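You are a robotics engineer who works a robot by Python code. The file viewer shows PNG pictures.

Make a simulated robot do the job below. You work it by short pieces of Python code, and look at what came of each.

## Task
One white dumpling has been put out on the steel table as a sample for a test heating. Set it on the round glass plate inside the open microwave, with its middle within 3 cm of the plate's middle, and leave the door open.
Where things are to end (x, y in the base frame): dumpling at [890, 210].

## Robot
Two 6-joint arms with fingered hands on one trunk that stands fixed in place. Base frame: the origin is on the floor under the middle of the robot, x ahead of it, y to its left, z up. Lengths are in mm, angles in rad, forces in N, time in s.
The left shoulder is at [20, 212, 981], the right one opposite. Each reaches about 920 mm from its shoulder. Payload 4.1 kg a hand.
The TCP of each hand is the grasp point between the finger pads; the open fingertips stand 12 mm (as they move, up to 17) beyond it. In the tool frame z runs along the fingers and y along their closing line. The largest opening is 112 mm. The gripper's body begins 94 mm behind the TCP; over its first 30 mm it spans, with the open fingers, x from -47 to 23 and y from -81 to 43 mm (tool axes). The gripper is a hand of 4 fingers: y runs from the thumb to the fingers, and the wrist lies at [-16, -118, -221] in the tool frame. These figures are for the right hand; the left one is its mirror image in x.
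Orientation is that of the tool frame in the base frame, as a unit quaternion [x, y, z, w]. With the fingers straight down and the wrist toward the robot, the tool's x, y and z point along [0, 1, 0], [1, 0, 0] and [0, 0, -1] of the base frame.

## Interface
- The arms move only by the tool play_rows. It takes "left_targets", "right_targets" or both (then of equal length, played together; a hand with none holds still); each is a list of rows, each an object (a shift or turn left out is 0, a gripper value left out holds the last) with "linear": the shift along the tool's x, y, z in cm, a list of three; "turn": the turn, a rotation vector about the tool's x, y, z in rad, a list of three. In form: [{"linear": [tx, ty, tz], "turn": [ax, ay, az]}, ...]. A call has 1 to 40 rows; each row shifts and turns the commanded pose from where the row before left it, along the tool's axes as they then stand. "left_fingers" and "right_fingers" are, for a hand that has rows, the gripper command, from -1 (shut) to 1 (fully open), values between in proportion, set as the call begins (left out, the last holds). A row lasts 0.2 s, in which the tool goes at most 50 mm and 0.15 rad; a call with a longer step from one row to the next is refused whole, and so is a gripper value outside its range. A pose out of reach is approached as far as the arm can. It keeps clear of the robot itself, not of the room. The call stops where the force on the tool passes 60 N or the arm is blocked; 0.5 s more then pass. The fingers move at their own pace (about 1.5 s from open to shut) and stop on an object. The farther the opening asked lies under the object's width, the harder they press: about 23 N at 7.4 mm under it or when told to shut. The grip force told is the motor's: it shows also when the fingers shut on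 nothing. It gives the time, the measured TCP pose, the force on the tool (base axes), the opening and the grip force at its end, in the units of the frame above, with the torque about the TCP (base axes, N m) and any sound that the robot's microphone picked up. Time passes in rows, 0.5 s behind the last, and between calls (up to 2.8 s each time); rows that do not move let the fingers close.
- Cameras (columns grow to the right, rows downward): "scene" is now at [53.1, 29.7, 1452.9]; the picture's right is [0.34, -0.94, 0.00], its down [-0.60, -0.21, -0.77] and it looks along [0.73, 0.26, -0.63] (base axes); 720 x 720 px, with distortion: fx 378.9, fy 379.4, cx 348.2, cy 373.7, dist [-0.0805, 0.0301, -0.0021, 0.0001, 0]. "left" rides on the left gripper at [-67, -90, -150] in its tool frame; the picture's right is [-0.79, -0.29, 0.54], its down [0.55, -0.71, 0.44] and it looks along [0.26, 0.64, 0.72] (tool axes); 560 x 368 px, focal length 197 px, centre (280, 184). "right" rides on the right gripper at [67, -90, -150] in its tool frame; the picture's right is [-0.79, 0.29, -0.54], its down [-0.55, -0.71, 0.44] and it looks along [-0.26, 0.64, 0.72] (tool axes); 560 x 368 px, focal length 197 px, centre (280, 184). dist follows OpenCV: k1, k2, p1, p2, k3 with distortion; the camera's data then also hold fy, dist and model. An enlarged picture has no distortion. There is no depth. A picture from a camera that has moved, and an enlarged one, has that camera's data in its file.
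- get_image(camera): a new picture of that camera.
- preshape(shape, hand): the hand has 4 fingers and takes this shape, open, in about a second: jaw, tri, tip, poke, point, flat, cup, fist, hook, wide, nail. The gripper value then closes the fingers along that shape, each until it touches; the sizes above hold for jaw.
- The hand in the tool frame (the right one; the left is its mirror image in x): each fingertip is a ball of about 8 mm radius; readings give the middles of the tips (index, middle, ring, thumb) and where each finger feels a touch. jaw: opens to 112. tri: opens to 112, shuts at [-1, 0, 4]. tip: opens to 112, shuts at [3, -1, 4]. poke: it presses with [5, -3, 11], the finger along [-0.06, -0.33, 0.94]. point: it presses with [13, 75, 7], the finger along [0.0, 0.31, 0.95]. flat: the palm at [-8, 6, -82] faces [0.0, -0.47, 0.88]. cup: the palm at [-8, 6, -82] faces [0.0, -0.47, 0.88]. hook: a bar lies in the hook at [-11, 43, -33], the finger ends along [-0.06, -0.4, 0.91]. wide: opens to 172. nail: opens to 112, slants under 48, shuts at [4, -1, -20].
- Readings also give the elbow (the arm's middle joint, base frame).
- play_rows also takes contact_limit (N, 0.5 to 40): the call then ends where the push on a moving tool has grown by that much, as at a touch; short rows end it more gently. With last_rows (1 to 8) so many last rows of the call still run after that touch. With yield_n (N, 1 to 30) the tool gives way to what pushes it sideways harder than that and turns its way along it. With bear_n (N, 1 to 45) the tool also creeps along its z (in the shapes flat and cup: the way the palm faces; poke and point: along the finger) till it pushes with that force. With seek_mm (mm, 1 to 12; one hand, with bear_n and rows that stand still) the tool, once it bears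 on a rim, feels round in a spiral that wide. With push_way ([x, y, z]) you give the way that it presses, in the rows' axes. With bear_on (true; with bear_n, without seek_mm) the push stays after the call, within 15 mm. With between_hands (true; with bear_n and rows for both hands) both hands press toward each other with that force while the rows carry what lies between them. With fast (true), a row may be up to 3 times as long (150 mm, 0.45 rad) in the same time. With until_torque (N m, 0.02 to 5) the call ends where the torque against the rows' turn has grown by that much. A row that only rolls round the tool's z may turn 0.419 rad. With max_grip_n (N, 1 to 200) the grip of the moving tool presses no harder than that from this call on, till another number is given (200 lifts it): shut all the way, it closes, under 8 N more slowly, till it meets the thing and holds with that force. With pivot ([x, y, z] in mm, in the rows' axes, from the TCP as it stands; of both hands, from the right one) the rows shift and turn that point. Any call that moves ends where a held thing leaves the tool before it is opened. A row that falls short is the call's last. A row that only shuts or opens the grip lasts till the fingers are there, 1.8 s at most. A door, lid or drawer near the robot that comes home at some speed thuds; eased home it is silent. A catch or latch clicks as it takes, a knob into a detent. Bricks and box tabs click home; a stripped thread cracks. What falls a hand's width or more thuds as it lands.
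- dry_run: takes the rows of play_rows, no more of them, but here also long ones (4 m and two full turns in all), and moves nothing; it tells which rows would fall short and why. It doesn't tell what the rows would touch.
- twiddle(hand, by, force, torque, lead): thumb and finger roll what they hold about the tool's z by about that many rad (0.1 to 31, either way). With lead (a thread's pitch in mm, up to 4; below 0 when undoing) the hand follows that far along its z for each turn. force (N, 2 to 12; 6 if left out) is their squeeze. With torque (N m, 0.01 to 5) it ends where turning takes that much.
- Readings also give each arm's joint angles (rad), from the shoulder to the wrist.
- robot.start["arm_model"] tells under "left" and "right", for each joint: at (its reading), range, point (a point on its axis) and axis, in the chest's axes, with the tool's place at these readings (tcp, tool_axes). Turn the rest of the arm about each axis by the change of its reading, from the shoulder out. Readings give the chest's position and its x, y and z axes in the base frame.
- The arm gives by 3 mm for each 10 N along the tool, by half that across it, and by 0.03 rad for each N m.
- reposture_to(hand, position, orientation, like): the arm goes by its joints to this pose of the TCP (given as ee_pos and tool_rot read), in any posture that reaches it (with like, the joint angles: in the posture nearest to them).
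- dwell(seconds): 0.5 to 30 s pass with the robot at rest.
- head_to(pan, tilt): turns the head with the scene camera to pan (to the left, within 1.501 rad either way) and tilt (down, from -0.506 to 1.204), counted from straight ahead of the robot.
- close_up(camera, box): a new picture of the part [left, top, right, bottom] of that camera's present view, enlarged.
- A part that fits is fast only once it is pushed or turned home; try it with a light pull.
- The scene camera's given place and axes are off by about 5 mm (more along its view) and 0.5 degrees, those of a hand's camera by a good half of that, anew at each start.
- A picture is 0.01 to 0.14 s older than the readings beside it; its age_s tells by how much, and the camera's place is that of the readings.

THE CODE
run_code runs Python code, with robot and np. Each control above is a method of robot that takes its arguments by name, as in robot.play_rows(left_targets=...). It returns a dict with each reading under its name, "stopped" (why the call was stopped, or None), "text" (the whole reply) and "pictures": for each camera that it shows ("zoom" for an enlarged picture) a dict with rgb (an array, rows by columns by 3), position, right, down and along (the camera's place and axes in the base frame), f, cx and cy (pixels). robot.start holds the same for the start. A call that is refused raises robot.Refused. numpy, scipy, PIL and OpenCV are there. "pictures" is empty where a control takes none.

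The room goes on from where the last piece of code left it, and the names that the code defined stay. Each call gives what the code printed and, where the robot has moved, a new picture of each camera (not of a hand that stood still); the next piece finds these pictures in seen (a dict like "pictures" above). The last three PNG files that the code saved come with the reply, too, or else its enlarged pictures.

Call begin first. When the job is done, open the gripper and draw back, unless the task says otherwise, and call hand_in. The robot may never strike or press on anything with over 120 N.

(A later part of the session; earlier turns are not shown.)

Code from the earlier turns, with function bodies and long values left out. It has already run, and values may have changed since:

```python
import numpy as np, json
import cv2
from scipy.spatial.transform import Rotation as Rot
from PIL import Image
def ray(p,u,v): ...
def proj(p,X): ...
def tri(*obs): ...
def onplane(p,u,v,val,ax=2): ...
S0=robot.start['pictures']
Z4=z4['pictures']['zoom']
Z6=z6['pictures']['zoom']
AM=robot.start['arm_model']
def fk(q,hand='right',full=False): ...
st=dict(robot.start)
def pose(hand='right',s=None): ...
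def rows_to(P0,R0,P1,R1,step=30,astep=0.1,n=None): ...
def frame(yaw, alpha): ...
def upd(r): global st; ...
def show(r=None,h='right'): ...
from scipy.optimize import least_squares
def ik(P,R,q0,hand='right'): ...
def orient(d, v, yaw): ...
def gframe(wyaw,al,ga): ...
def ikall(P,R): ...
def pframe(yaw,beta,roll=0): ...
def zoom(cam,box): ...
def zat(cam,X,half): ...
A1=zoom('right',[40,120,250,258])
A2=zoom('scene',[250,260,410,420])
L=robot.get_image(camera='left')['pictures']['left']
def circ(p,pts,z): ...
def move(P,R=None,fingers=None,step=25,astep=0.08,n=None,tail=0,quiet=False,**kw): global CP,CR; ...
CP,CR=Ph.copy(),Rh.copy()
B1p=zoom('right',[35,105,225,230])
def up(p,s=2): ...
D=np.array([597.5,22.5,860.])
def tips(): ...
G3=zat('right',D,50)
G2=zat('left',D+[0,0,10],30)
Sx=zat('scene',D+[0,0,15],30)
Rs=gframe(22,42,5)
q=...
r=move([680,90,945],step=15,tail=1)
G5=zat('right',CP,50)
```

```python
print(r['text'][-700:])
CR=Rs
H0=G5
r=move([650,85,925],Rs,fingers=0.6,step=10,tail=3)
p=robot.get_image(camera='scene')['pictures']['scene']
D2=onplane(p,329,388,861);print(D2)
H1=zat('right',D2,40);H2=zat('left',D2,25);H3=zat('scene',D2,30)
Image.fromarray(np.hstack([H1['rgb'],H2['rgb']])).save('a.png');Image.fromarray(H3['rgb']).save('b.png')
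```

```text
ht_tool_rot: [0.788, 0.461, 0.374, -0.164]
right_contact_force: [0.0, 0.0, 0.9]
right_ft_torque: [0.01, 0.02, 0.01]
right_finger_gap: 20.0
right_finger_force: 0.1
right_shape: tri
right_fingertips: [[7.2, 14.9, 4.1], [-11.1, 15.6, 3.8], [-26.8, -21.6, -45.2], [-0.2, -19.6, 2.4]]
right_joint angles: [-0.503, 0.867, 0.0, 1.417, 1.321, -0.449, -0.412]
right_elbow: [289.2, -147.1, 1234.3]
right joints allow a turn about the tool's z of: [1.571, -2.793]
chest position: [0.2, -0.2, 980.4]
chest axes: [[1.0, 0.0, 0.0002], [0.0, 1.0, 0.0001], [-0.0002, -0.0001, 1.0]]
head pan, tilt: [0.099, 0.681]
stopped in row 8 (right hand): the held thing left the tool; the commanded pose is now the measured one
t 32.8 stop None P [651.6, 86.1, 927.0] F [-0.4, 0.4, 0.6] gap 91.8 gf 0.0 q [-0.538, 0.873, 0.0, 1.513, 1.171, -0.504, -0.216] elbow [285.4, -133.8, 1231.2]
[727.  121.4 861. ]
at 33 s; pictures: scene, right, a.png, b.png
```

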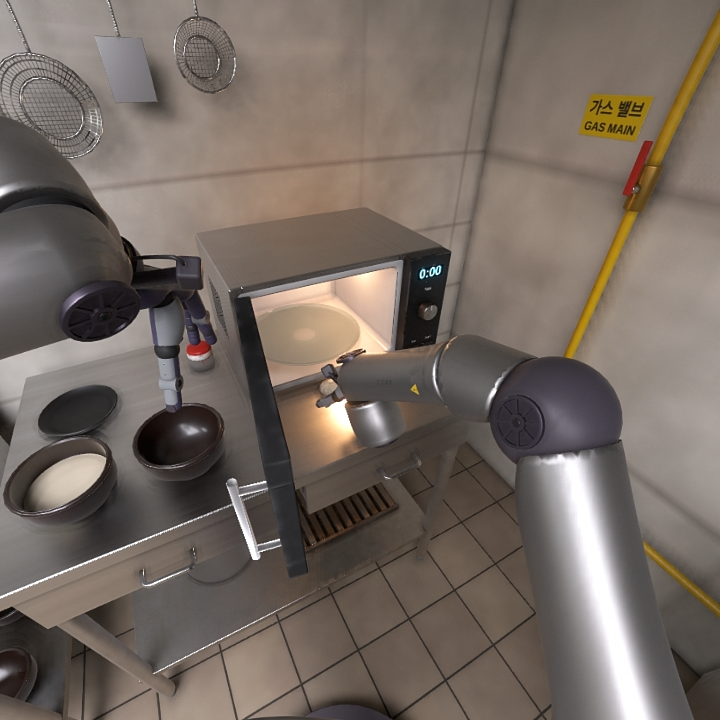

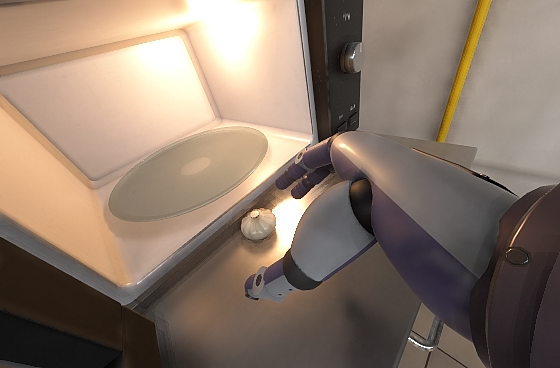

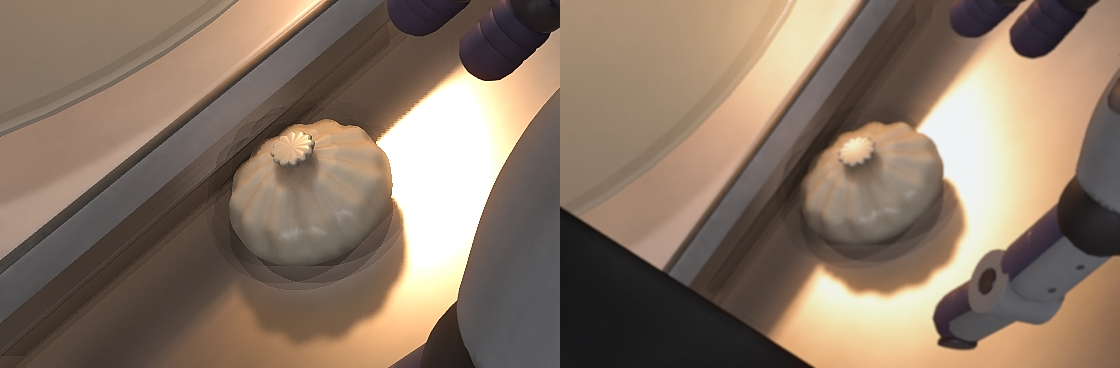

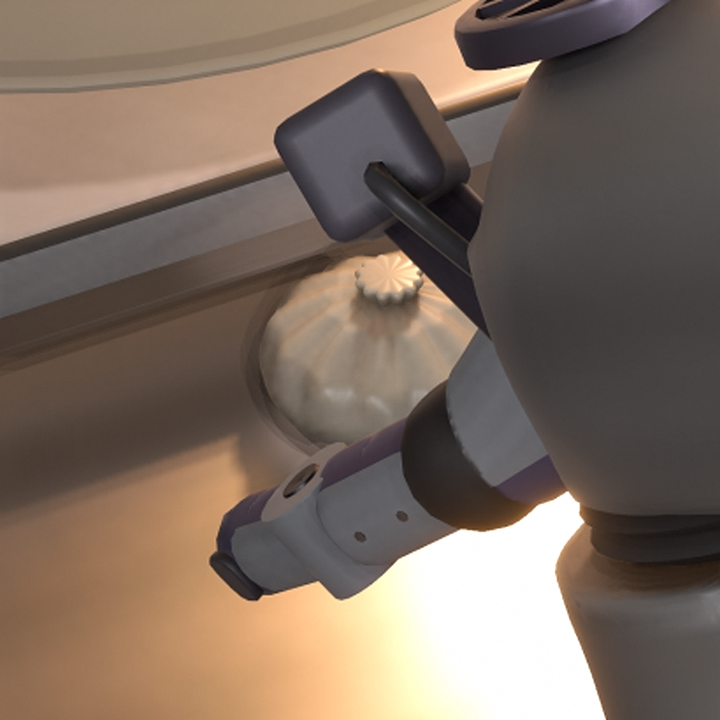

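```python
print('knob',tri((H0,197,219),(H1,292,149),(H2,856-560,151),(H3,389,277)))
print('knob z878',onplane(H0,197,219,878),onplane(H1,292,149,878),onplane(H2,296,151,878))
def fitc(p,pts,z):
    X=np.array([onplane(p,a,b,z) for a,b in pts])[:,:2]
    s=least_squares(lambda c:np.linalg.norm(X-c[:2],axis=1)-c[2],np.r_[X.mean(0),25]);return s.x,s.fun
print(fitc(H1,[(229,205),(240,240),(262,260),(300,265),(345,253),(378,226),(393,190),(384,150)],859))
def plane2(p,a,b):
    o,d1=ray(p,*a);_,d2=ray(p,*b);n=np.cross(d1,d2);return n/np.linalg.norm(n),o
def line_from(p1,a1,b1,p2,a2,b2):
    n,o2=plane2(p2,a2,b2);res=[]
    for a in (a1,b1):
        o,d=ray(p1,*a);res.append(o+d*(n@(o2-o))/(n@d))
    return np.array(res)
print('door top inner',line_from(Z4,(128,71),(177,428),L,(535/2,220/2),(1120/2,540/2)))
# sill's upper edge and the front's foot
print('sill',line_from(H1,(0,262),(325,0),B1p,(487/2,736/2),(1120/2,290/2)), line_from(H1,(0,262),(325,0),Z6,(185,143),(455,241)))
print('foot',onplane(H1,0,352,850),onplane(H1,385,52,850), 'lower edge', line_from(H1,(0,297),(360,0),B1p,(560/2,736/2),(1120/2,335/2)))
```

```text
knob (array([713.3, 113.6, 891.2]), [np.float64(1.4), np.float64(2.6), np.float64(1.1), np.float64(3.0)])
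knob z878 [723.8 114.4 878. ] [723.8 114.  878. ] [726.  113.3 878. ]
(array([722.43, 113.39,  26.07]), array([ 0.62, -0.73, -0.01, -0.18,  0.43,  0.36, -0.4 , -0.09]))
door top inner [[ 728.19  271.48 1092.76]
 [ 243.05   78.22 1208.41]]
sill [[714.3  199.61 880.5 ]
 [790.55  93.04 877.68]] [[655.07 162.36 940.27]
 [702.98  89.9  941.15]]
foot [709.3 214.1 850. ] [786.1  78.2 850. ] lower edge [[717.73 208.59 863.26]
 [817.01  80.97 853.38]]
at 33 s; pictures: none, as the robot has not moved
```

```python
print('sill end R',tri((A1,1068/2,277/2),(A2,615,411),(Z6,455,241)))
print('TR',tri((A2,655,36),(Z6,541,110),(Z4,455,42)))
N=np.array([0.832,0.554,0]);N/=np.linalg.norm(N);Tt=np.array([N[1],-N[0],0])
def nt(n,t,z): return N*n+Tt*t+np.array([0,0,z])
cur=robot.get_image(camera='right')['pictures']['right']
def draw(p,segs,s=2):
    im=cv2.resize(p['rgb'],None,fx=s,fy=s,interpolation=cv2.INTER_CUBIC).copy()
    for a,b,c in segs:
        X=np.linspace(a,b,40);ok=((X-p['position'])@p['along'])>0.35*np.linalg.norm(X-p['position'],axis=1)
        if ok.sum()>1: cv2.polylines(im,[((proj(p,X[ok])+.5)*s).astype(np.int32)],False,c,1)
    return im
def model(n0=700,t0=157,t1=492,z0=881,z1=1113,hin=(668,262),tip=(296,93),zb=862,zt=1137):
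    g=(0,255,0);b=(0,120,255);rr=(255,0,0)
    s=[(nt(n0,t0,z0),nt(n0,t1,z0),g),(nt(n0,t0,z1),nt(n0,t1,z1),g),(nt(n0,t0,z0),nt(n0,t0,z1),g),(nt(n0,t1,z0),nt(n0,t1,z1),g),(nt(n0,t0,850),nt(n0,t1,850),b)]
    H=lambda z:np.r_[hin,z];P=lambda z:np.r_[tip,z]
    return s+[(H(zb),P(zb),rr),(H(zt),P(zt),rr),(H(zb),H(zt),rr),(P(zb),P(zt),rr)]
m=model()
Image.fromarray(np.vstack([draw(cur,m),draw(S0['right'],m)])).save('a.png');Image.fromarray(draw(L,m)).save('b.png');Image.fromarray(draw(Z4,m,1)).save('c.png')
```

```text
sill end R (array([854.1, -13.6, 881.8]), [np.float64(1.1), np.float64(4.8), np.float64(3.9)])
TR (array([ 844.7,  -17. , 1114.6]), [np.float64(2.5), np.float64(4.6), np.float64(2.6)])
at 33 s; pictures: a.png, b.png, c.png
```

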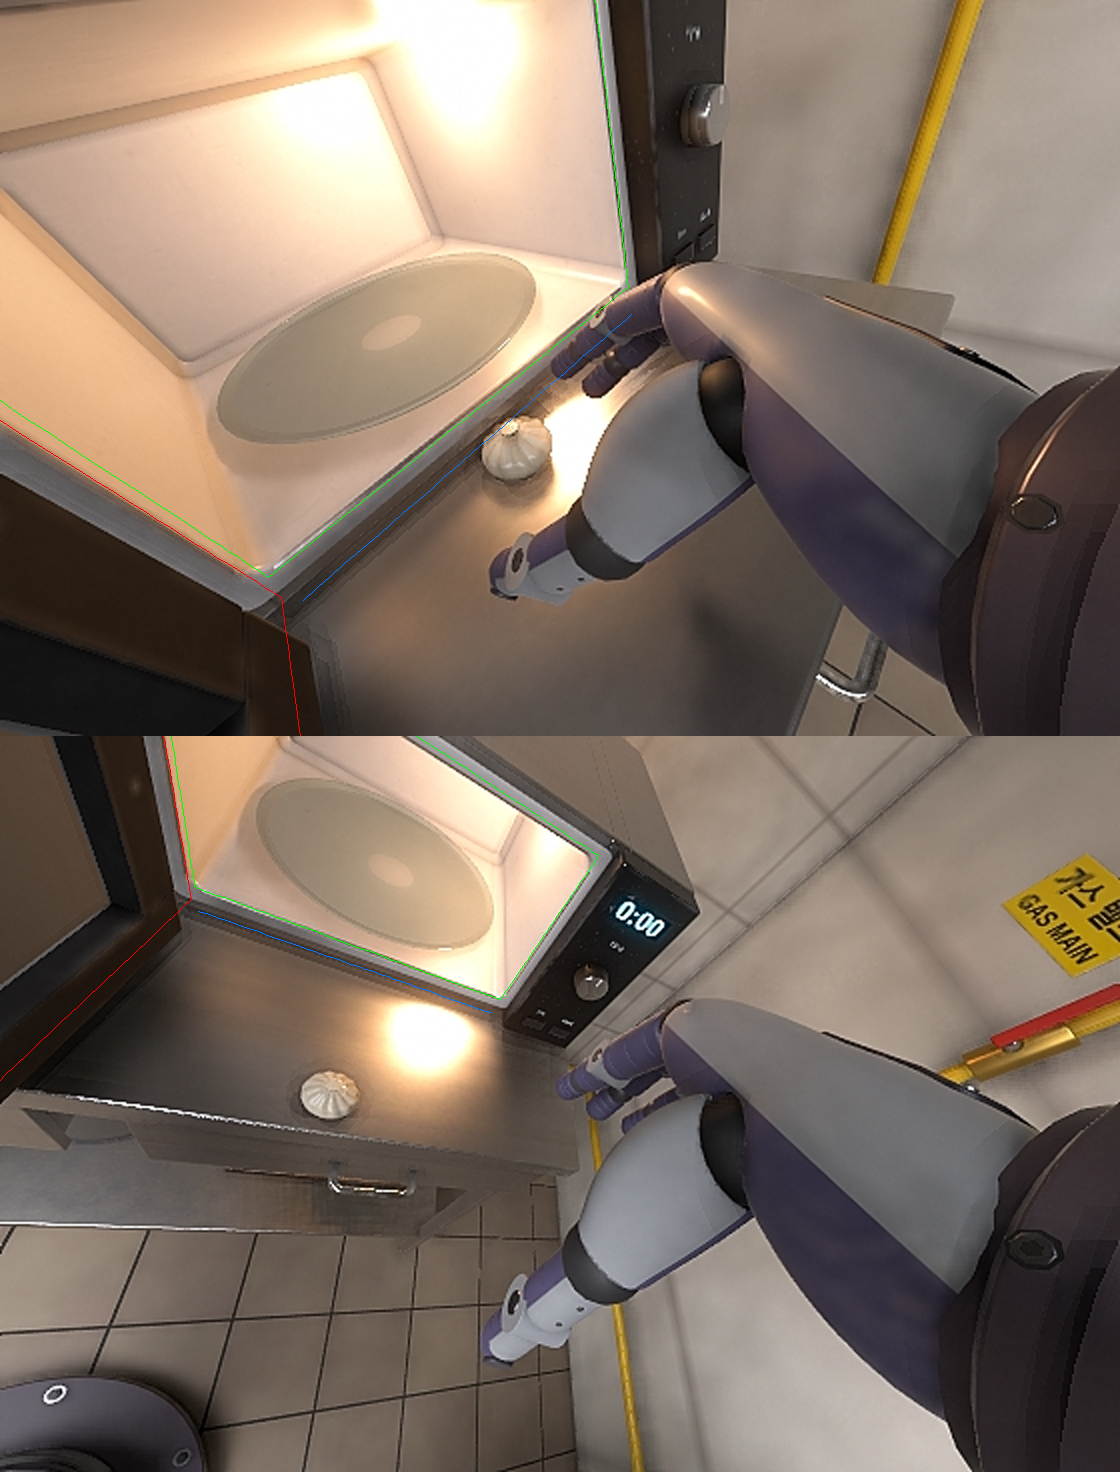

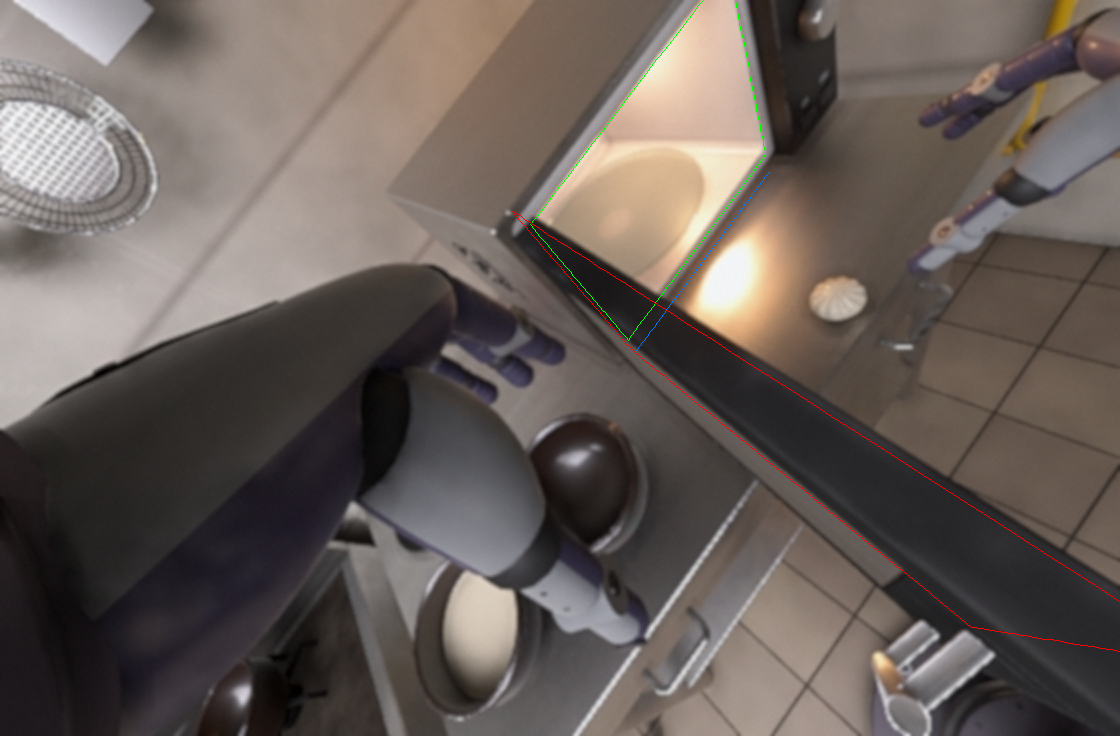

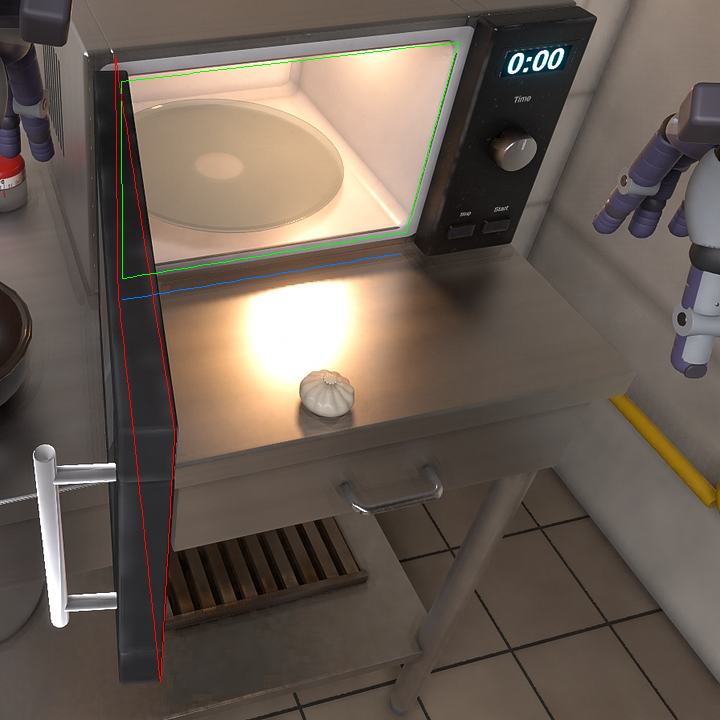

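```python
def cframe(yhead,al,ga):
    al,ga=np.radians([al,ga])
    return orient([-np.cos(al)*np.cos(ga),-np.sin(ga),np.sin(al)*np.cos(ga)],np.array([0,1.,0]),np.radians(yhead))
def sdbox(p,c,ax,h):
    q=np.abs((p-c)@ax)-h;return np.linalg.norm(np.maximum(q,0),axis=-1)+np.minimum(q.max(-1),0)
AXN=np.stack([N,Tt,[0,0,1]],1)
def bx(n0,n1,t0,t1,z0,z1): return (nt((n0+n1)/2,(t0+t1)/2,(z0+z1)/2),AXN,np.array([n1-n0,t1-t0,z1-z0])/2)
dd=np.array([.919,.394,0]);dm=np.array([.394,-.919,0])
OBS={'door':(np.array([472,168.5,1000])-dm*15,np.stack([dd,dm,[0,0,1]],1),np.array([195,15,140])),
 'top':bx(700,1080,125,620,1111,1145),'left':bx(700,1080,125,157,850,1145),'right':bx(700,1080,492,620,850,1145),'panel':bx(650,700,512,620,850,1145),
 'sill':bx(700,1080,125,620,850,882),'table':bx(465,1100,-400,630,820,850)}
def axes_at(q,hand='right'):
    m=AM[hand];R=np.eye(3);A=[]
    for i in range(7):
        a=np.array(m['axis'][i]);A.append(R@a)
        if np.linalg.norm(a)>.5:R=R@Rot.from_rotvec(a/np.linalg.norm(a)*(q[i]-m['at'][i])).as_matrix()
    return A
def parts(q):
    p,T,pts=fk(q,full=True);A=axes_at(q);w=pts[5];a4=-A[4] if (w-pts[4])@A[4]<0 else A[4]
    fe=pts[4]+a4*((w-pts[4])@a4);o=(w-fe)/np.linalg.norm(w-fe)
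    return {'house':(np.linspace(fe,w+o*25,6),50),'fore':(np.linspace(pts[3],fe,10),52),'upper':(np.linspace(pts[1],pts[3],10),62),
      'cam':(np.array([p+T@[67,-90,-150]]),26),'flange':(np.linspace(w,p+T@[-16,-50,-130],4),42),'hand':(np.linspace(p+T@[-13,-40,-115],p+T@[-13,15,-85],3),38)}
def clear(q):
    out={}
    for k,(X,rad) in parts(q).items():
        d={o:float(sdbox(X,*b).min()-rad) for o,b in OBS.items()};o=min(d,key=d.get);out[k]=(o,round(d[o]))
    return out
D2=np.array([722.5,113.5,860])
q=np.array(st['right_joint angles']);print(clear(q))
for al,ga in ((60,6),(68,5),(75,4)):
    R=cframe(-39,al,ga)
    for z in (900,864):
        q1,e=ik(np.r_[D2[:2],z],R,q);print(al,z,q1,round(e,1),clear(q1))
```

```text
{'house': ('door', 77), 'fore': ('door', 75), 'upper': ('door', 184), 'cam': ('door', 75), 'flange': ('door', 100), 'hand': ('table', 87)}
60 900 [-0.52  1.2   0.    0.77  2.01 -0.82 -1.28] 0.0 {'house': ('door', 21), 'fore': ('door', 74), 'upper': ('door', 114), 'cam': ('door', 37), 'flange': ('door', 45), 'hand': ('table', 80)}
60 864 [-0.51  1.24  0.    0.8   1.95 -0.78 -1.2 ] 0.0 {'house': ('door', 22), 'fore': ('door', 71), 'upper': ('door', 112), 'cam': ('door', 37), 'flange': ('door', 45), 'hand': ('table', 44)}
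68 900 [-0.52  1.3   0.    0.49  2.16 -1.02 -1.57] 0.0 {'house': ('door', 6), 'fore': ('door', 72), 'upper': ('door', 97), 'cam': ('door', 29), 'flange': ('door', 34), 'hand': ('sill', 81)}
68 864 [-0.51  1.33  0.    0.55  2.12 -0.96 -1.5 ] 0.0 {'house': ('door', 7), 'fore': ('door', 69), 'upper': ('door', 98), 'cam': ('door', 29), 'flange': ('door', 34), 'hand': ('table', 51)}
75 900 [-0.53  1.49  0.    0.05  2.26 -1.25 -1.86] 6.7 {'house': ('door', -2), 'fore': ('door', 69), 'upper': ('door', 72), 'cam': ('door', 23), 'flange': ('door', 27), 'hand': ('sill', 82)}
75 864 [-0.51  1.54  0.    0.05  2.25 -1.22 -1.83] 3.2 {'house': ('door', -3), 'fore': ('door', 68), 'upper': ('door', 71), 'cam': ('door', 22), 'flange': ('door', 25), 'hand': ('sill', 54)}
at 33 s; pictures: none, as the robot has not moved
```

```python
R1=cframe(-36,52,7)
for z in (900,864):
    q1,e=ik(np.r_[D2[:2],z],R1,q);print(z,q1,round(e,1),clear(q1))
for P in ([640,30],[660,50]):
  for yh in (-30,-15,0):
    R=cframe(yh,82,2.5);q2,e=ik(np.r_[P,864],R,q1);print(P,yh,q2,round(e,1),clear(q2))
h1=R1[:,2].copy();h1[2]=0;h1/=np.linalg.norm(h1)
Pg=D2-3.5*h1
r=move([690,90,910],R1,fingers=0.25,step=10,astep=0.05,tail=1)
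r=move(np.r_[Pg[:2],896],step=8,tail=1,contact_limit=3)
t=tips();print(t,t@N)
H1=zat('right',D2,50);H2=zat('left',D2,25)
Image.fromarray(np.hstack([H1['rgb'],H2['rgb']])).save('a.png')
```

```text
900 [-0.5   1.12  0.    0.97  1.79 -0.62 -1.  ] 0.0 {'house': ('door', 47), 'fore': ('door', 83), 'upper': ('door', 131), 'cam': ('door', 50), 'flange': ('door', 66), 'hand': ('table', 72)}
864 [-0.49  1.17  0.    0.99  1.69 -0.6  -0.89] 0.0 {'house': ('door', 49), 'fore': ('door', 77), 'upper': ('door', 125), 'cam': ('door', 50), 'flange': ('table', 58), 'hand': ('table', 36)}
[640, 30] -30 [-0.47  1.01  0.    1.13  2.05 -0.9  -1.55] 0.0 {'house': ('door', 53), 'fore': ('door', 109), 'upper': ('door', 162), 'cam': ('door', 63), 'flange': ('door', 78), 'hand': ('table', 59)}
[640, 30] -15 [-0.42  0.95  0.    1.23  2.08 -0.68 -1.78] 0.0 {'house': ('door', 84), 'fore': ('door', 143), 'upper': ('door', 191), 'cam': ('door', 72), 'flange': ('table', 96), 'hand': ('table', 59)}
[640, 30] 0 [-0.34  0.91  0.    1.29  2.24 -0.48 -2.16] 0.0 {'house': ('door', 116), 'fore': ('door', 186), 'upper': ('door', 217), 'cam': ('door', 88), 'flange': ('table', 96), 'hand': ('table', 59)}
[660, 50] -30 [-0.48  1.09  0.    0.96  2.11 -0.95 -1.64] 0.0 {'house': ('door', 41), 'fore': ('door', 101), 'upper': ('door', 143), 'cam': ('door', 52), 'flange': ('door', 67), 'hand': ('table', 59)}
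[660, 50] -15 [-0.43  1.03  0.    1.09  2.15 -0.72 -1.87] 0.0 {'house': ('door', 72), 'fore': ('door', 136), 'upper': ('door', 172), 'cam': ('door', 61), 'flange': ('table', 96), 'hand': ('table', 59)}
[660, 50] 0 [-0.35  0.99  0.    1.15  2.32 -0.53 -2.25] 0.0 {'house': ('door', 104), 'fore': ('door', 178), 'upper': ('door', 200), 'cam': ('door', 77), 'flange': ('table', 96), 'hand': ('table', 59)}
t 34.4 stop None P [691.2, 90.3, 911.4] F [0.8, -0.3, -0.3] gap 68.7 gf 0.1 q [-0.513, 1.002, 0.0, 1.192, 1.665, -0.613, -0.834] elbow [309.2, -115.4, 1196.7]
t 36.4 stop None P [721.7, 111.5, 897.8] F [1.0, -0.9, -0.2] gap 68.7 gf 0.1 q [-0.497, 1.122, 0.0, 0.984, 1.784, -0.613, -0.99] elbow [327.0, -99.4, 1160.7]
[[761.2   95.08 906.23]
 [752.24  81.76 892.63]
 [672.91  87.22 913.89]
 [687.76 139.5  891.13]] [686.29 671.45 608.45 649.78]
at 36 s; pictures: scene, right, a.png
```

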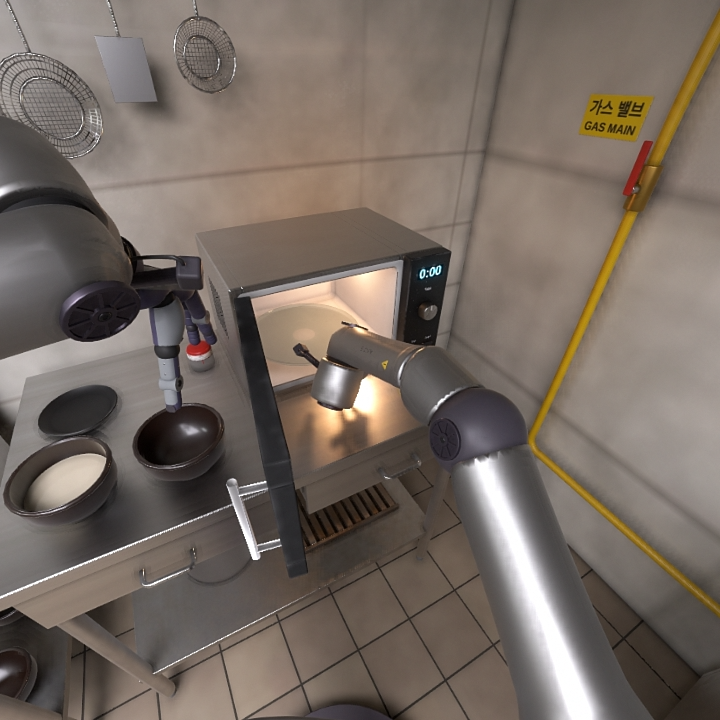

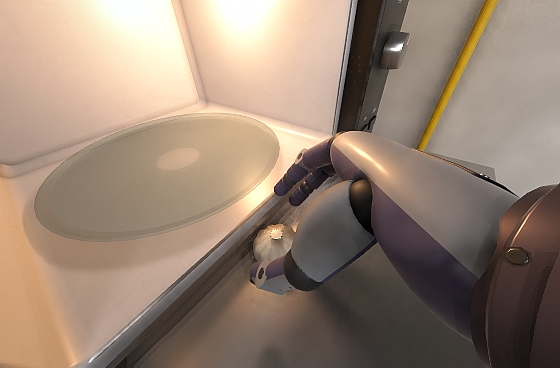

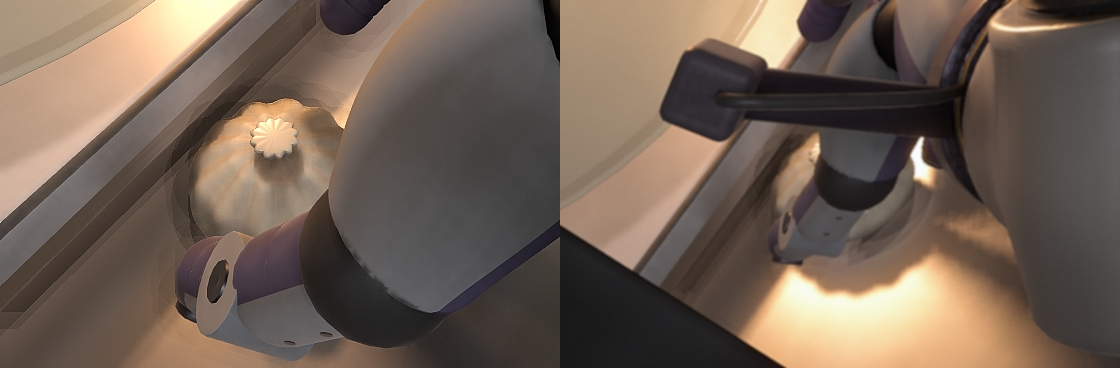

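```python
print(tri((H1,274,137),(H0,197,219),(H3,389,277)),onplane(H1,274,137,878),onplane(H1,274,137,882))
print(fitc(H1,[(188,195),(195,225),(200,150),(222,118)],859))
r=move(np.r_[Pg[:2]-[0.5,0.3],874],step=4,contact_limit=2.5)
r=move(np.r_[Pg[:2]-[0.5,0.3],862],step=1.2,contact_limit=2)
t=tips();print(t,t@N,r.get('right_touch'))
H1=zat('right',D2,50)
Image.fromarray(H1['rgb']).save('a.png')
```

```text
(array([719.2, 115. , 887.3]), [np.float64(1.1), np.float64(3.0), np.float64(2.0)]) [726.6 113.8 878. ] [723.9 114.6 882. ]
(array([721.95, 104.63,  35.28]), array([ 0.32, -0.15, -0.27,  0.1 ]))
t 38.0 stop None P [720.0, 111.9, 874.4] F [-1.0, 0.6, -0.4] gap 68.7 gf 0.1 q [-0.494, 1.148, 0.0, 1.005, 1.716, -0.6, -0.908] elbow [332.1, -96.4, 1153.4]
!! stopped in row 9 (right hand): the force on the tool changed by as much as was asked; the commanded pose now lies on the row's line, as far along as the tool got [0.67 0.88 5.9 ]
t 40.2 stop stopped in row 9 (right hand): the force on the tool changed by as much as was asked; the commanded pose now lies on the row's line, as far along as the tool got P [720.2, 111.6, 867.9] F [-0.2, 1.4, 0.9] gap 68.8 gf 0.1 q [-0.492, 1.159, 0.0, 1.004, 1.703, -0.597, -0.894] elbow [333.3, -93.0, 1147.5]
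[[759.74  95.21 876.2 ]
 [750.77  81.91 862.58]
 [671.47  87.21 884.  ]
 [686.21 139.58 861.39]] [685.14 670.31 607.24 648.54] [None, None, None, [-6.6, -47.3, 12.2]]
at 40 s; pictures: scene, right, a.png
```

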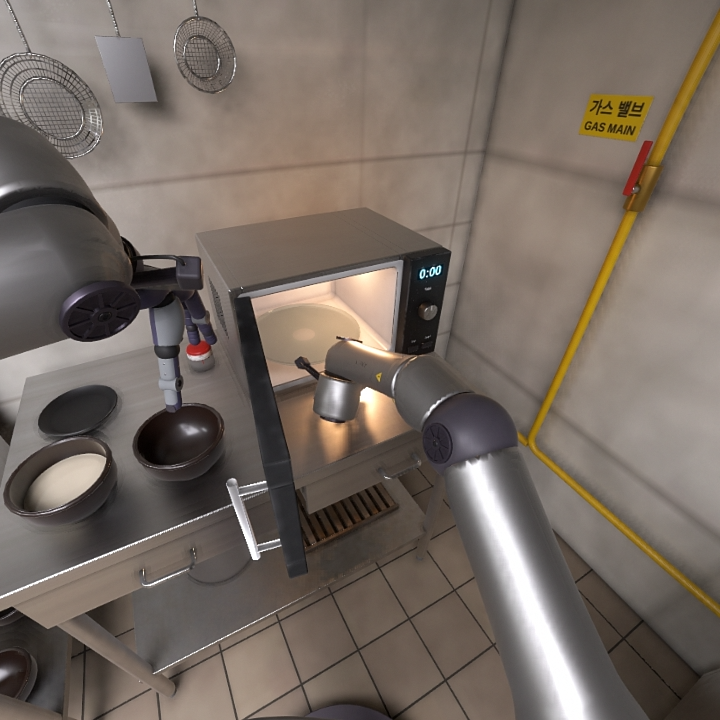

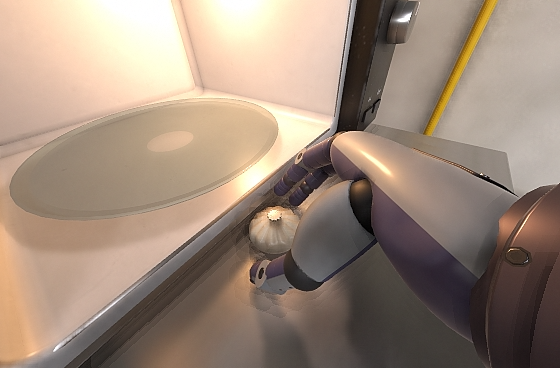

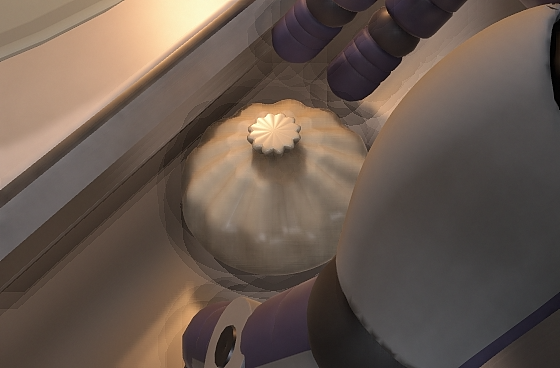

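```python
r=move([720.2,111.6,868.3],R1,fingers=-1,n=1,tail=7,max_grip_n=4)
print(r.get('right_touch'),r['right_fingertips'])
K0=zat('right',pose()[0],45)
r=move(CP+[-2,-1.5,6],n=2)
print(r.get('right_touch'),r['right_fingertips'])
K1=zat('right',pose()[0],45)
r=move([645,35,874],step=14)
print(r.get('right_touch'),r['right_fingertips'])
K2=zat('right',pose()[0],45)
Image.fromarray(np.hstack([K0['rgb'],K1['rgb'],K2['rgb']])).save('a.png')
```

```text
t 42.3 stop None P [720.3, 111.5, 868.2] F [0.6, 0.4, 0.6] gap 34.7 gf 4.3 q [-0.496, 1.161, 0.0, 1.007, 1.679, -0.602, -0.874] elbow [332.7, -92.0, 1146.2]
[[8.0, 17.7, 4.7], [-10.7, 16.5, 5.9], None, [-2.4, -22.8, 5.4]] [[7.8, 22.6, 4.5], [-10.6, 23.8, 3.7], [-26.8, -22.6, -50.8], [0.5, -27.7, 2.5]]
t 43.2 stop None P [719.1, 109.4, 874.3] F [-0.2, 0.3, -1.1] gap 33.9 gf 4.4 q [-0.497, 1.147, 0.0, 1.018, 1.684, -0.604, -0.881] elbow [332.6, -93.3, 1150.2]
[[8.7, 16.1, 5.0], [-10.5, 16.8, 4.9], None, [-2.2, -20.4, 5.6]] [[7.8, 22.6, 4.5], [-10.5, 23.4, 3.9], [-27.5, -23.1, -58.5], [0.2, -27.1, 3.7]]
t 45.2 stop None P [645.5, 36.3, 875.0] F [0.4, -0.1, -0.8] gap 32.6 gf 4.2 q [-0.497, 0.906, 0.0, 1.557, 1.26, -0.634, -0.363] elbow [297.5, -135.8, 1219.3]
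[[7.6, 14.5, 4.5], [-11.2, 14.7, 5.4], None, [-2.7, -20.2, 5.2]] [[7.6, 21.8, 3.5], [-10.9, 22.2, 4.1], [-27.5, -23.1, -58.5], [0.2, -27.1, 3.7]]
at 45 s; pictures: scene, right, a.png
```

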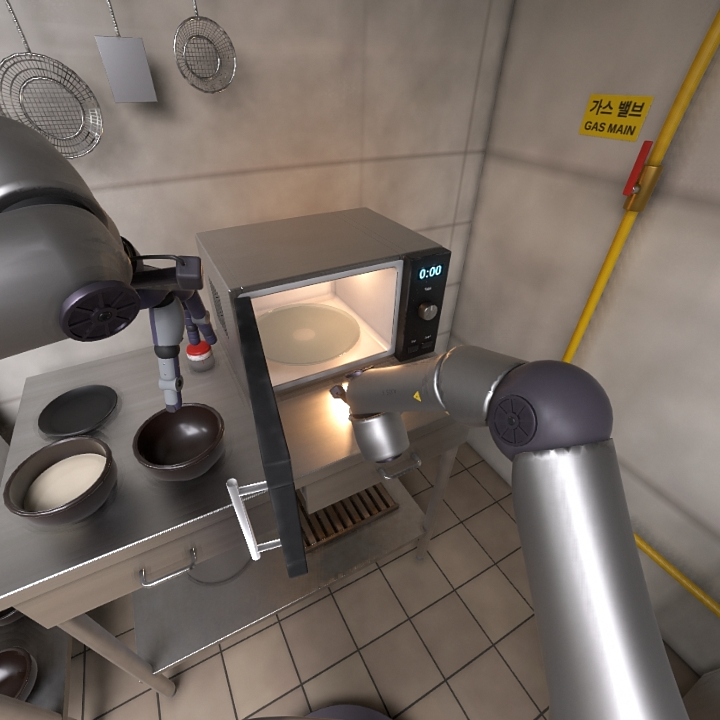

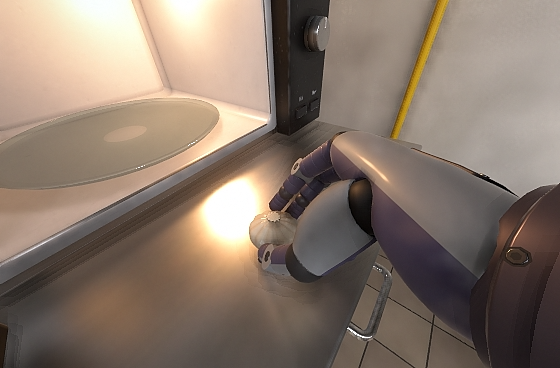

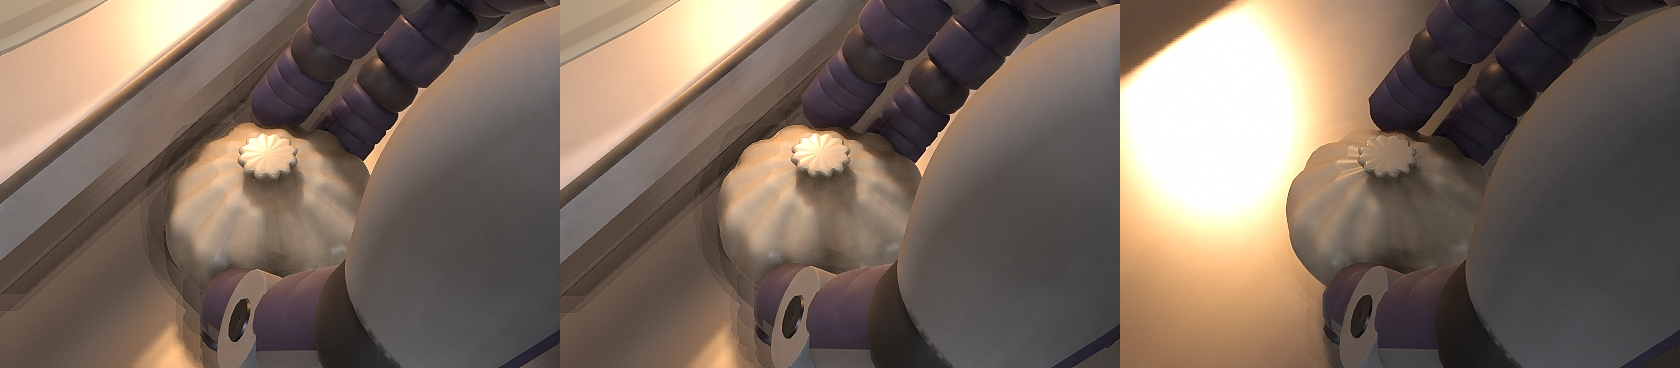

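```python
Rs=gframe(20,44,7)
print(np.degrees(np.linalg.norm(Rot.from_matrix(R1.T@Rs).as_rotvec())))
q=np.array(st['right_joint angles'])
for P in ([650,45,882],[670,70,938],[740,130,938],[790,160,932],[798,164,926],[800,165,915]):
    q,e=ik(np.array(P,float),Rs,q);print(P,q,round(e,2),clear(q))
r=move([650,45,880],Rs,n=4)
print(r.get('right_touch'),r['right_fingertips'])
K3=zat('right',pose()[0],45)
r=move(CP,n=3)
print(r.get('right_touch'),r['right_fingertips'])
K4=zat('right',pose()[0],45)
Image.fromarray(np.hstack([K2['rgb'],K3['rgb'],K4['rgb']])).save('a.png')
def knob_tool(K,u,v):
    return ((u-K['cx'])/K['f'],(v-K['cy'])/K['f'])
for K in (K0,K1,K2,K3,K4): print(K['cx'],K['cy'],K['f'])
```

```text
9.512389449686316
[650, 45, 882] [-0.49  0.9   0.    1.65  0.9  -0.59  0.02] 0.0 {'house': ('door', 91), 'fore': ('door', 89), 'upper': ('door', 187), 'cam': ('door', 105), 'flange': ('table', 64), 'hand': ('table', 45)}
[670, 70, 938] [-0.5   0.86  0.    1.45  1.28 -0.48 -0.41] 0.0 {'house': ('door', 100), 'fore': ('door', 98), 'upper': ('door', 194), 'cam': ('door', 89), 'flange': ('door', 114), 'hand': ('table', 101)}
[740, 130, 938] [-0.47  1.1   0.    0.95  1.79 -0.45 -1.  ] 0.0 {'house': ('door', 67), 'fore': ('door', 106), 'upper': ('door', 144), 'cam': ('door', 62), 'flange': ('door', 87), 'hand': ('sill', 91)}
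[790, 160, 932] [-0.44  1.35  0.    0.44  2.24 -0.53 -1.51] 0.0 {'house': ('door', 50), 'fore': ('top', 117), 'upper': ('door', 122), 'cam': ('top', 41), 'flange': ('door', 79), 'hand': ('sill', 64)}
[798, 164, 926] [-0.43  1.43  0.    0.3   2.33 -0.57 -1.63] 0.0 {'house': ('door', 48), 'fore': ('top', 114), 'upper': ('door', 115), 'cam': ('top', 38), 'flange': ('door', 78), 'hand': ('sill', 57)}
[800, 165, 915] [-0.42  1.46  0.    0.26  2.34 -0.56 -1.63] 0.0 {'house': ('door', 48), 'fore': ('top', 114), 'upper': ('door', 114), 'cam': ('top', 45), 'flange': ('door', 78), 'hand': ('sill', 46)}
t 46.4 stop None P [651.5, 46.4, 881.3] F [-0.3, -0.4, -0.8] gap 32.6 gf 3.6 q [-0.487, 0.904, 0.0, 1.641, 0.906, -0.595, 0.007] elbow [296.5, -139.4, 1220.2]
[[8.1, 15.2, 5.1], [-10.8, 15.3, 4.6], None, [-2.1, -20.4, 5.1]] [[7.6, 21.8, 3.5], [-10.9, 22.2, 4.1], [-27.5, -23.1, -58.5], [0.2, -27.1, 3.7]]
t 47.1 stop None P [651.5, 46.3, 881.1] F [0.4, -0.3, -0.1] gap 32.6 gf 4.0 q [-0.487, 0.906, 0.0, 1.641, 0.906, -0.597, 0.005] elbow [300.6, -142.2, 1221.9]
[[8.4, 14.5, 5.2], [-11.3, 14.5, 4.6], None, [-2.2, -20.3, 5.2]] [[7.6, 21.8, 3.5], [-10.9, 22.2, 4.1], [-27.5, -23.1, -58.5], [0.2, -27.1, 3.7]]
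294.3 20.5 806.4
286.1 20.5 806.4
294.3 20.5 806.4
296.4 20.4 806.6
298.4 20.5 806.4
at 47 s; pictures: scene, right, a.png
```

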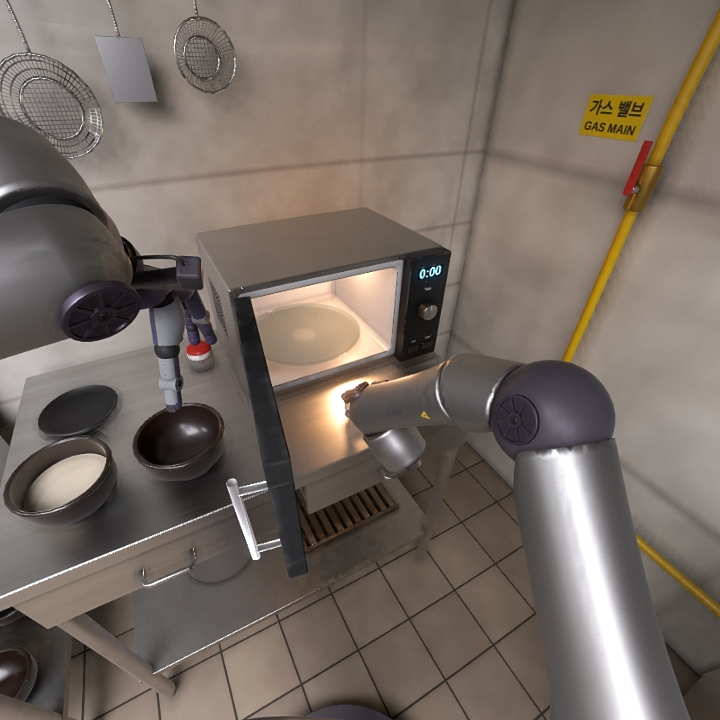

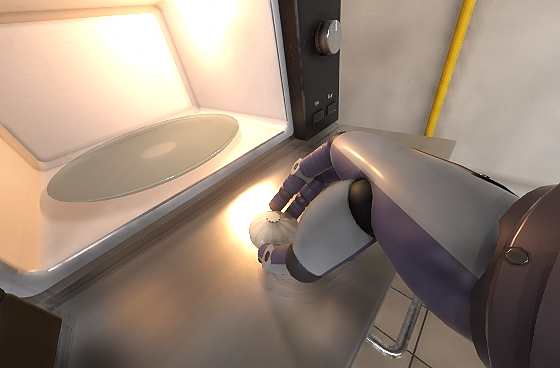

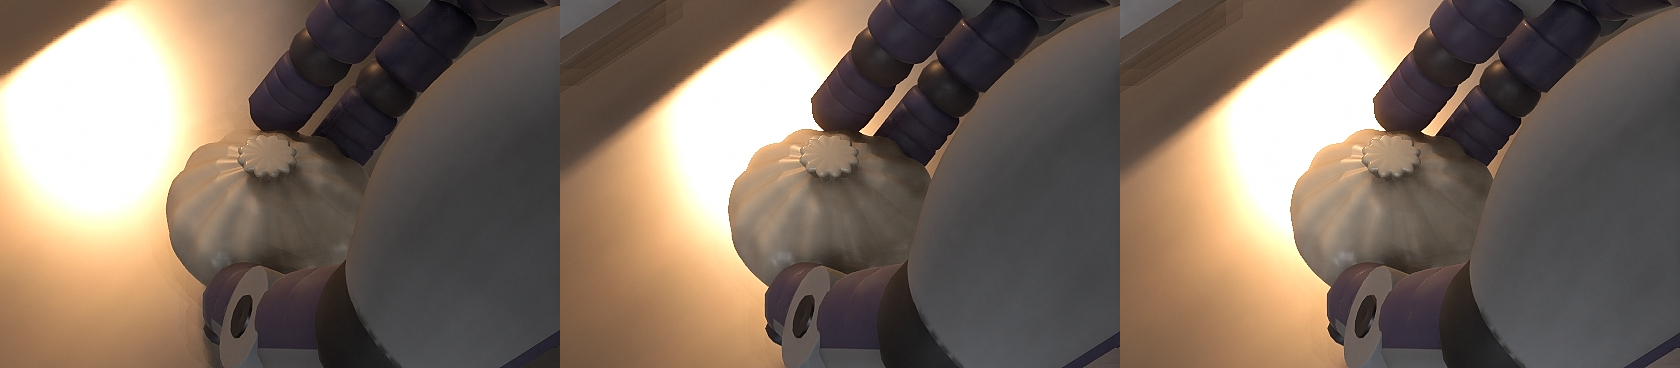

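```python
way=[np.array(w,float) for w in ([662,62,925],[690,88,938],[745,133,938],[788,159,936],[797,164,930])]
rows=[];p=CP
for w,s in zip(way,(14,16,18,14,6)):
    rows+=rows_to(p,CR,w,CR,step=s);p=w
print(len(rows));print(robot.dry_run(right_targets=rows)['text'])
r=upd(robot.play_rows(right_targets=rows));show();CP=way[-1]
print(r.get('right_touch'),r['right_fingertips'])
K5=zat('right',pose()[0],45)
Image.fromarray(np.hstack([K4['rgb'],K5['rgb']])).save('a.png')
```

```text
17
every row is in reach
right fingertips at the last pose, as now bent (base frame): [[820.0, 161.0, 936.0], [815.0, 148.0, 922.0], [744.0, 127.0, 948.0], [776.0, 180.0, 925.0]]
t 51.0 stop None P [798.1, 164.6, 931.0] F [-0.6, 0.0, 0.5] gap 33.1 gf 3.6 q [-0.431, 1.428, 0.0, 0.291, 2.321, -0.572, -1.62] elbow [357.9, -70.4, 1051.3]
[[7.9, 14.8, 3.9], [-11.1, 15.1, 5.4], None, [-3.2, -20.4, 5.5]] [[8.0, 20.9, 4.2], [-10.8, 21.5, 4.2], [-27.5, -23.1, -58.5], [0.2, -27.1, 3.7]]
at 51 s; pictures: scene, right, a.png
```

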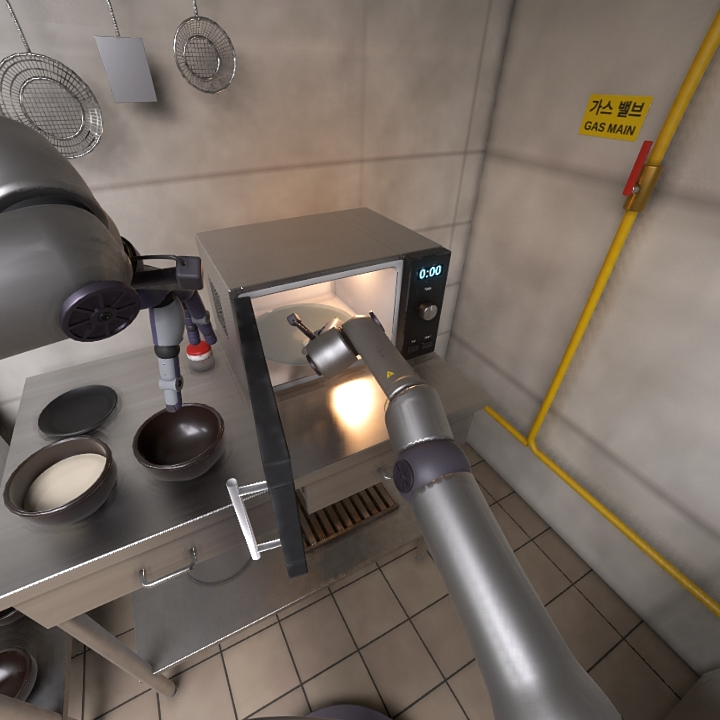

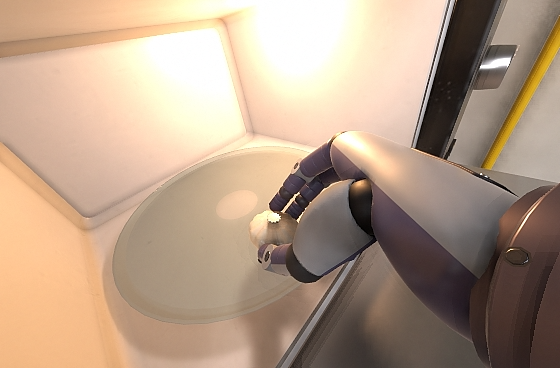

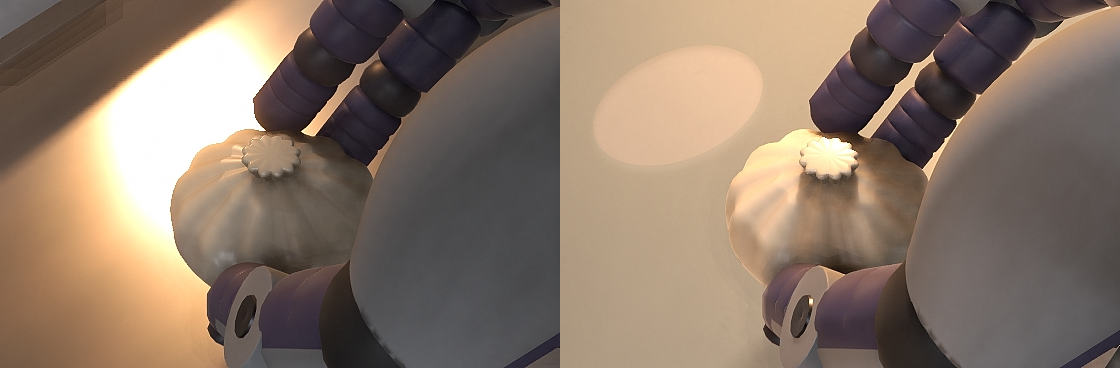

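```python
r=move([799,165,906],step=1.8,contact_limit=1.8)
print(r.get('right_touch'),r['right_fingertips'],r['right_ft_torque'],tips())
K6=zat('right',pose()[0],45)
Image.fromarray(np.hstack([K5['rgb'],K6['rgb']])).save('a.png')
```

```text
!! stopped in row 8 (right hand): the force on the tool changed by as much as was asked; the commanded pose now lies on the row's line, as far along as the tool got [-0.7 -0.7 14.4]
t 53.0 stop stopped in row 8 (right hand): the force on the tool changed by as much as was asked; the commanded pose now lies on the row's line, as far along as the tool got P [798.3, 164.3, 920.4] F [0.7, -0.5, -0.9] gap 32.8 gf 4.1 q [-0.428, 1.442, 0.0, 0.29, 2.309, -0.56, -1.606] elbow [357.7, -68.2, 1044.8]
[[8.0, 13.8, 3.9], [-11.1, 15.3, 4.6], None, [-0.9, -20.7, 3.9]] [[8.0, 20.9, 4.2], [-10.8, 21.5, 4.2], [-27.5, -23.1, -58.5], [0.2, -27.1, 3.7]] [-0.04, 0.01, 0.01] [[820.11 160.83 925.94]
 [815.22 148.5  912.6 ]
 [744.22 125.87 938.03]
 [777.23 180.71 914.47]]
at 53 s; pictures: scene, right, a.png
```

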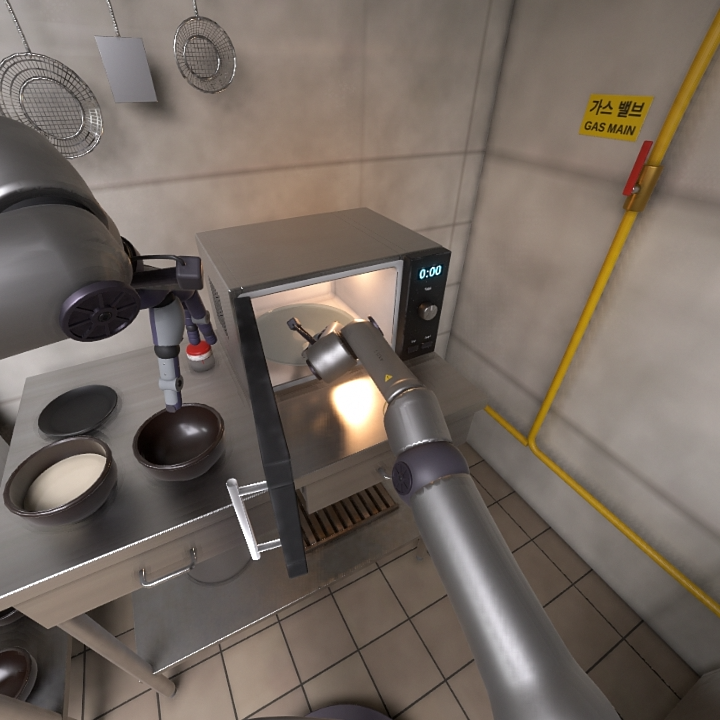

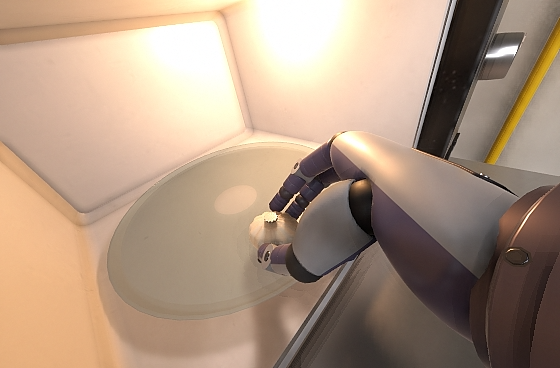

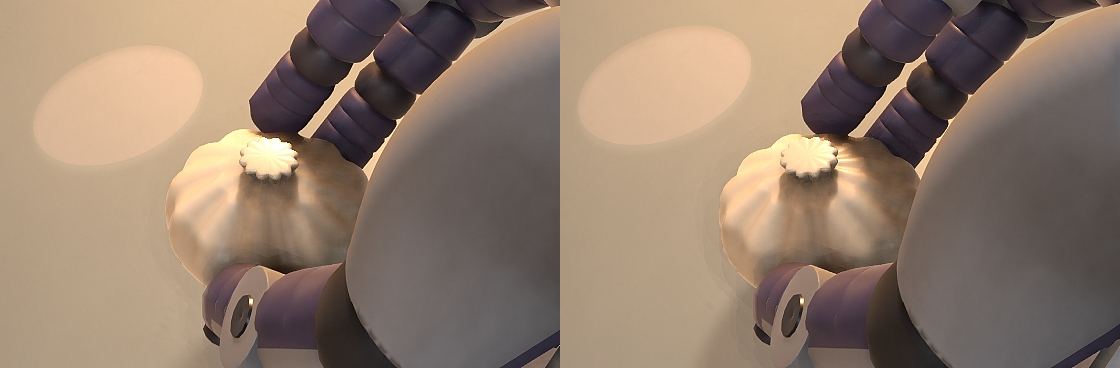

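```python
CR=Rs
r=move(CP+[0,0,-0.7],Rs,fingers=-0.2,n=1,tail=2)
r=move(CP,fingers=0.2,n=3)
print(r.get('right_touch'),tips())
K7=zat('right',pose()[0],45)
Image.fromarray(np.hstack([K6['rgb'],K7['rgb']])).save('a.png')
```

```text
t 54.7 stop None P [797.6, 165.7, 920.0] F [0.0, 0.0, -0.3] gap 43.8 gf 0.1 q [-0.428, 1.435, 0.0, 0.307, 2.297, -0.553, -1.59] elbow [361.6, -70.1, 1048.3]
t 56.0 stop None P [797.6, 165.7, 920.3] F [0.6, 0.6, 1.2] gap 67.0 gf 0.1 q [-0.428, 1.435, 0.0, 0.307, 2.297, -0.553, -1.59] elbow [361.6, -70.1, 1048.3]
[None, None, None, [-6.3, -46.5, 12.5]] [[837.58 153.25 928.94]
 [831.02 138.98 914.65]
 [751.37 133.57 929.42]
 [763.29 189.58 913.3 ]]
at 56 s; pictures: scene, right, a.png
```

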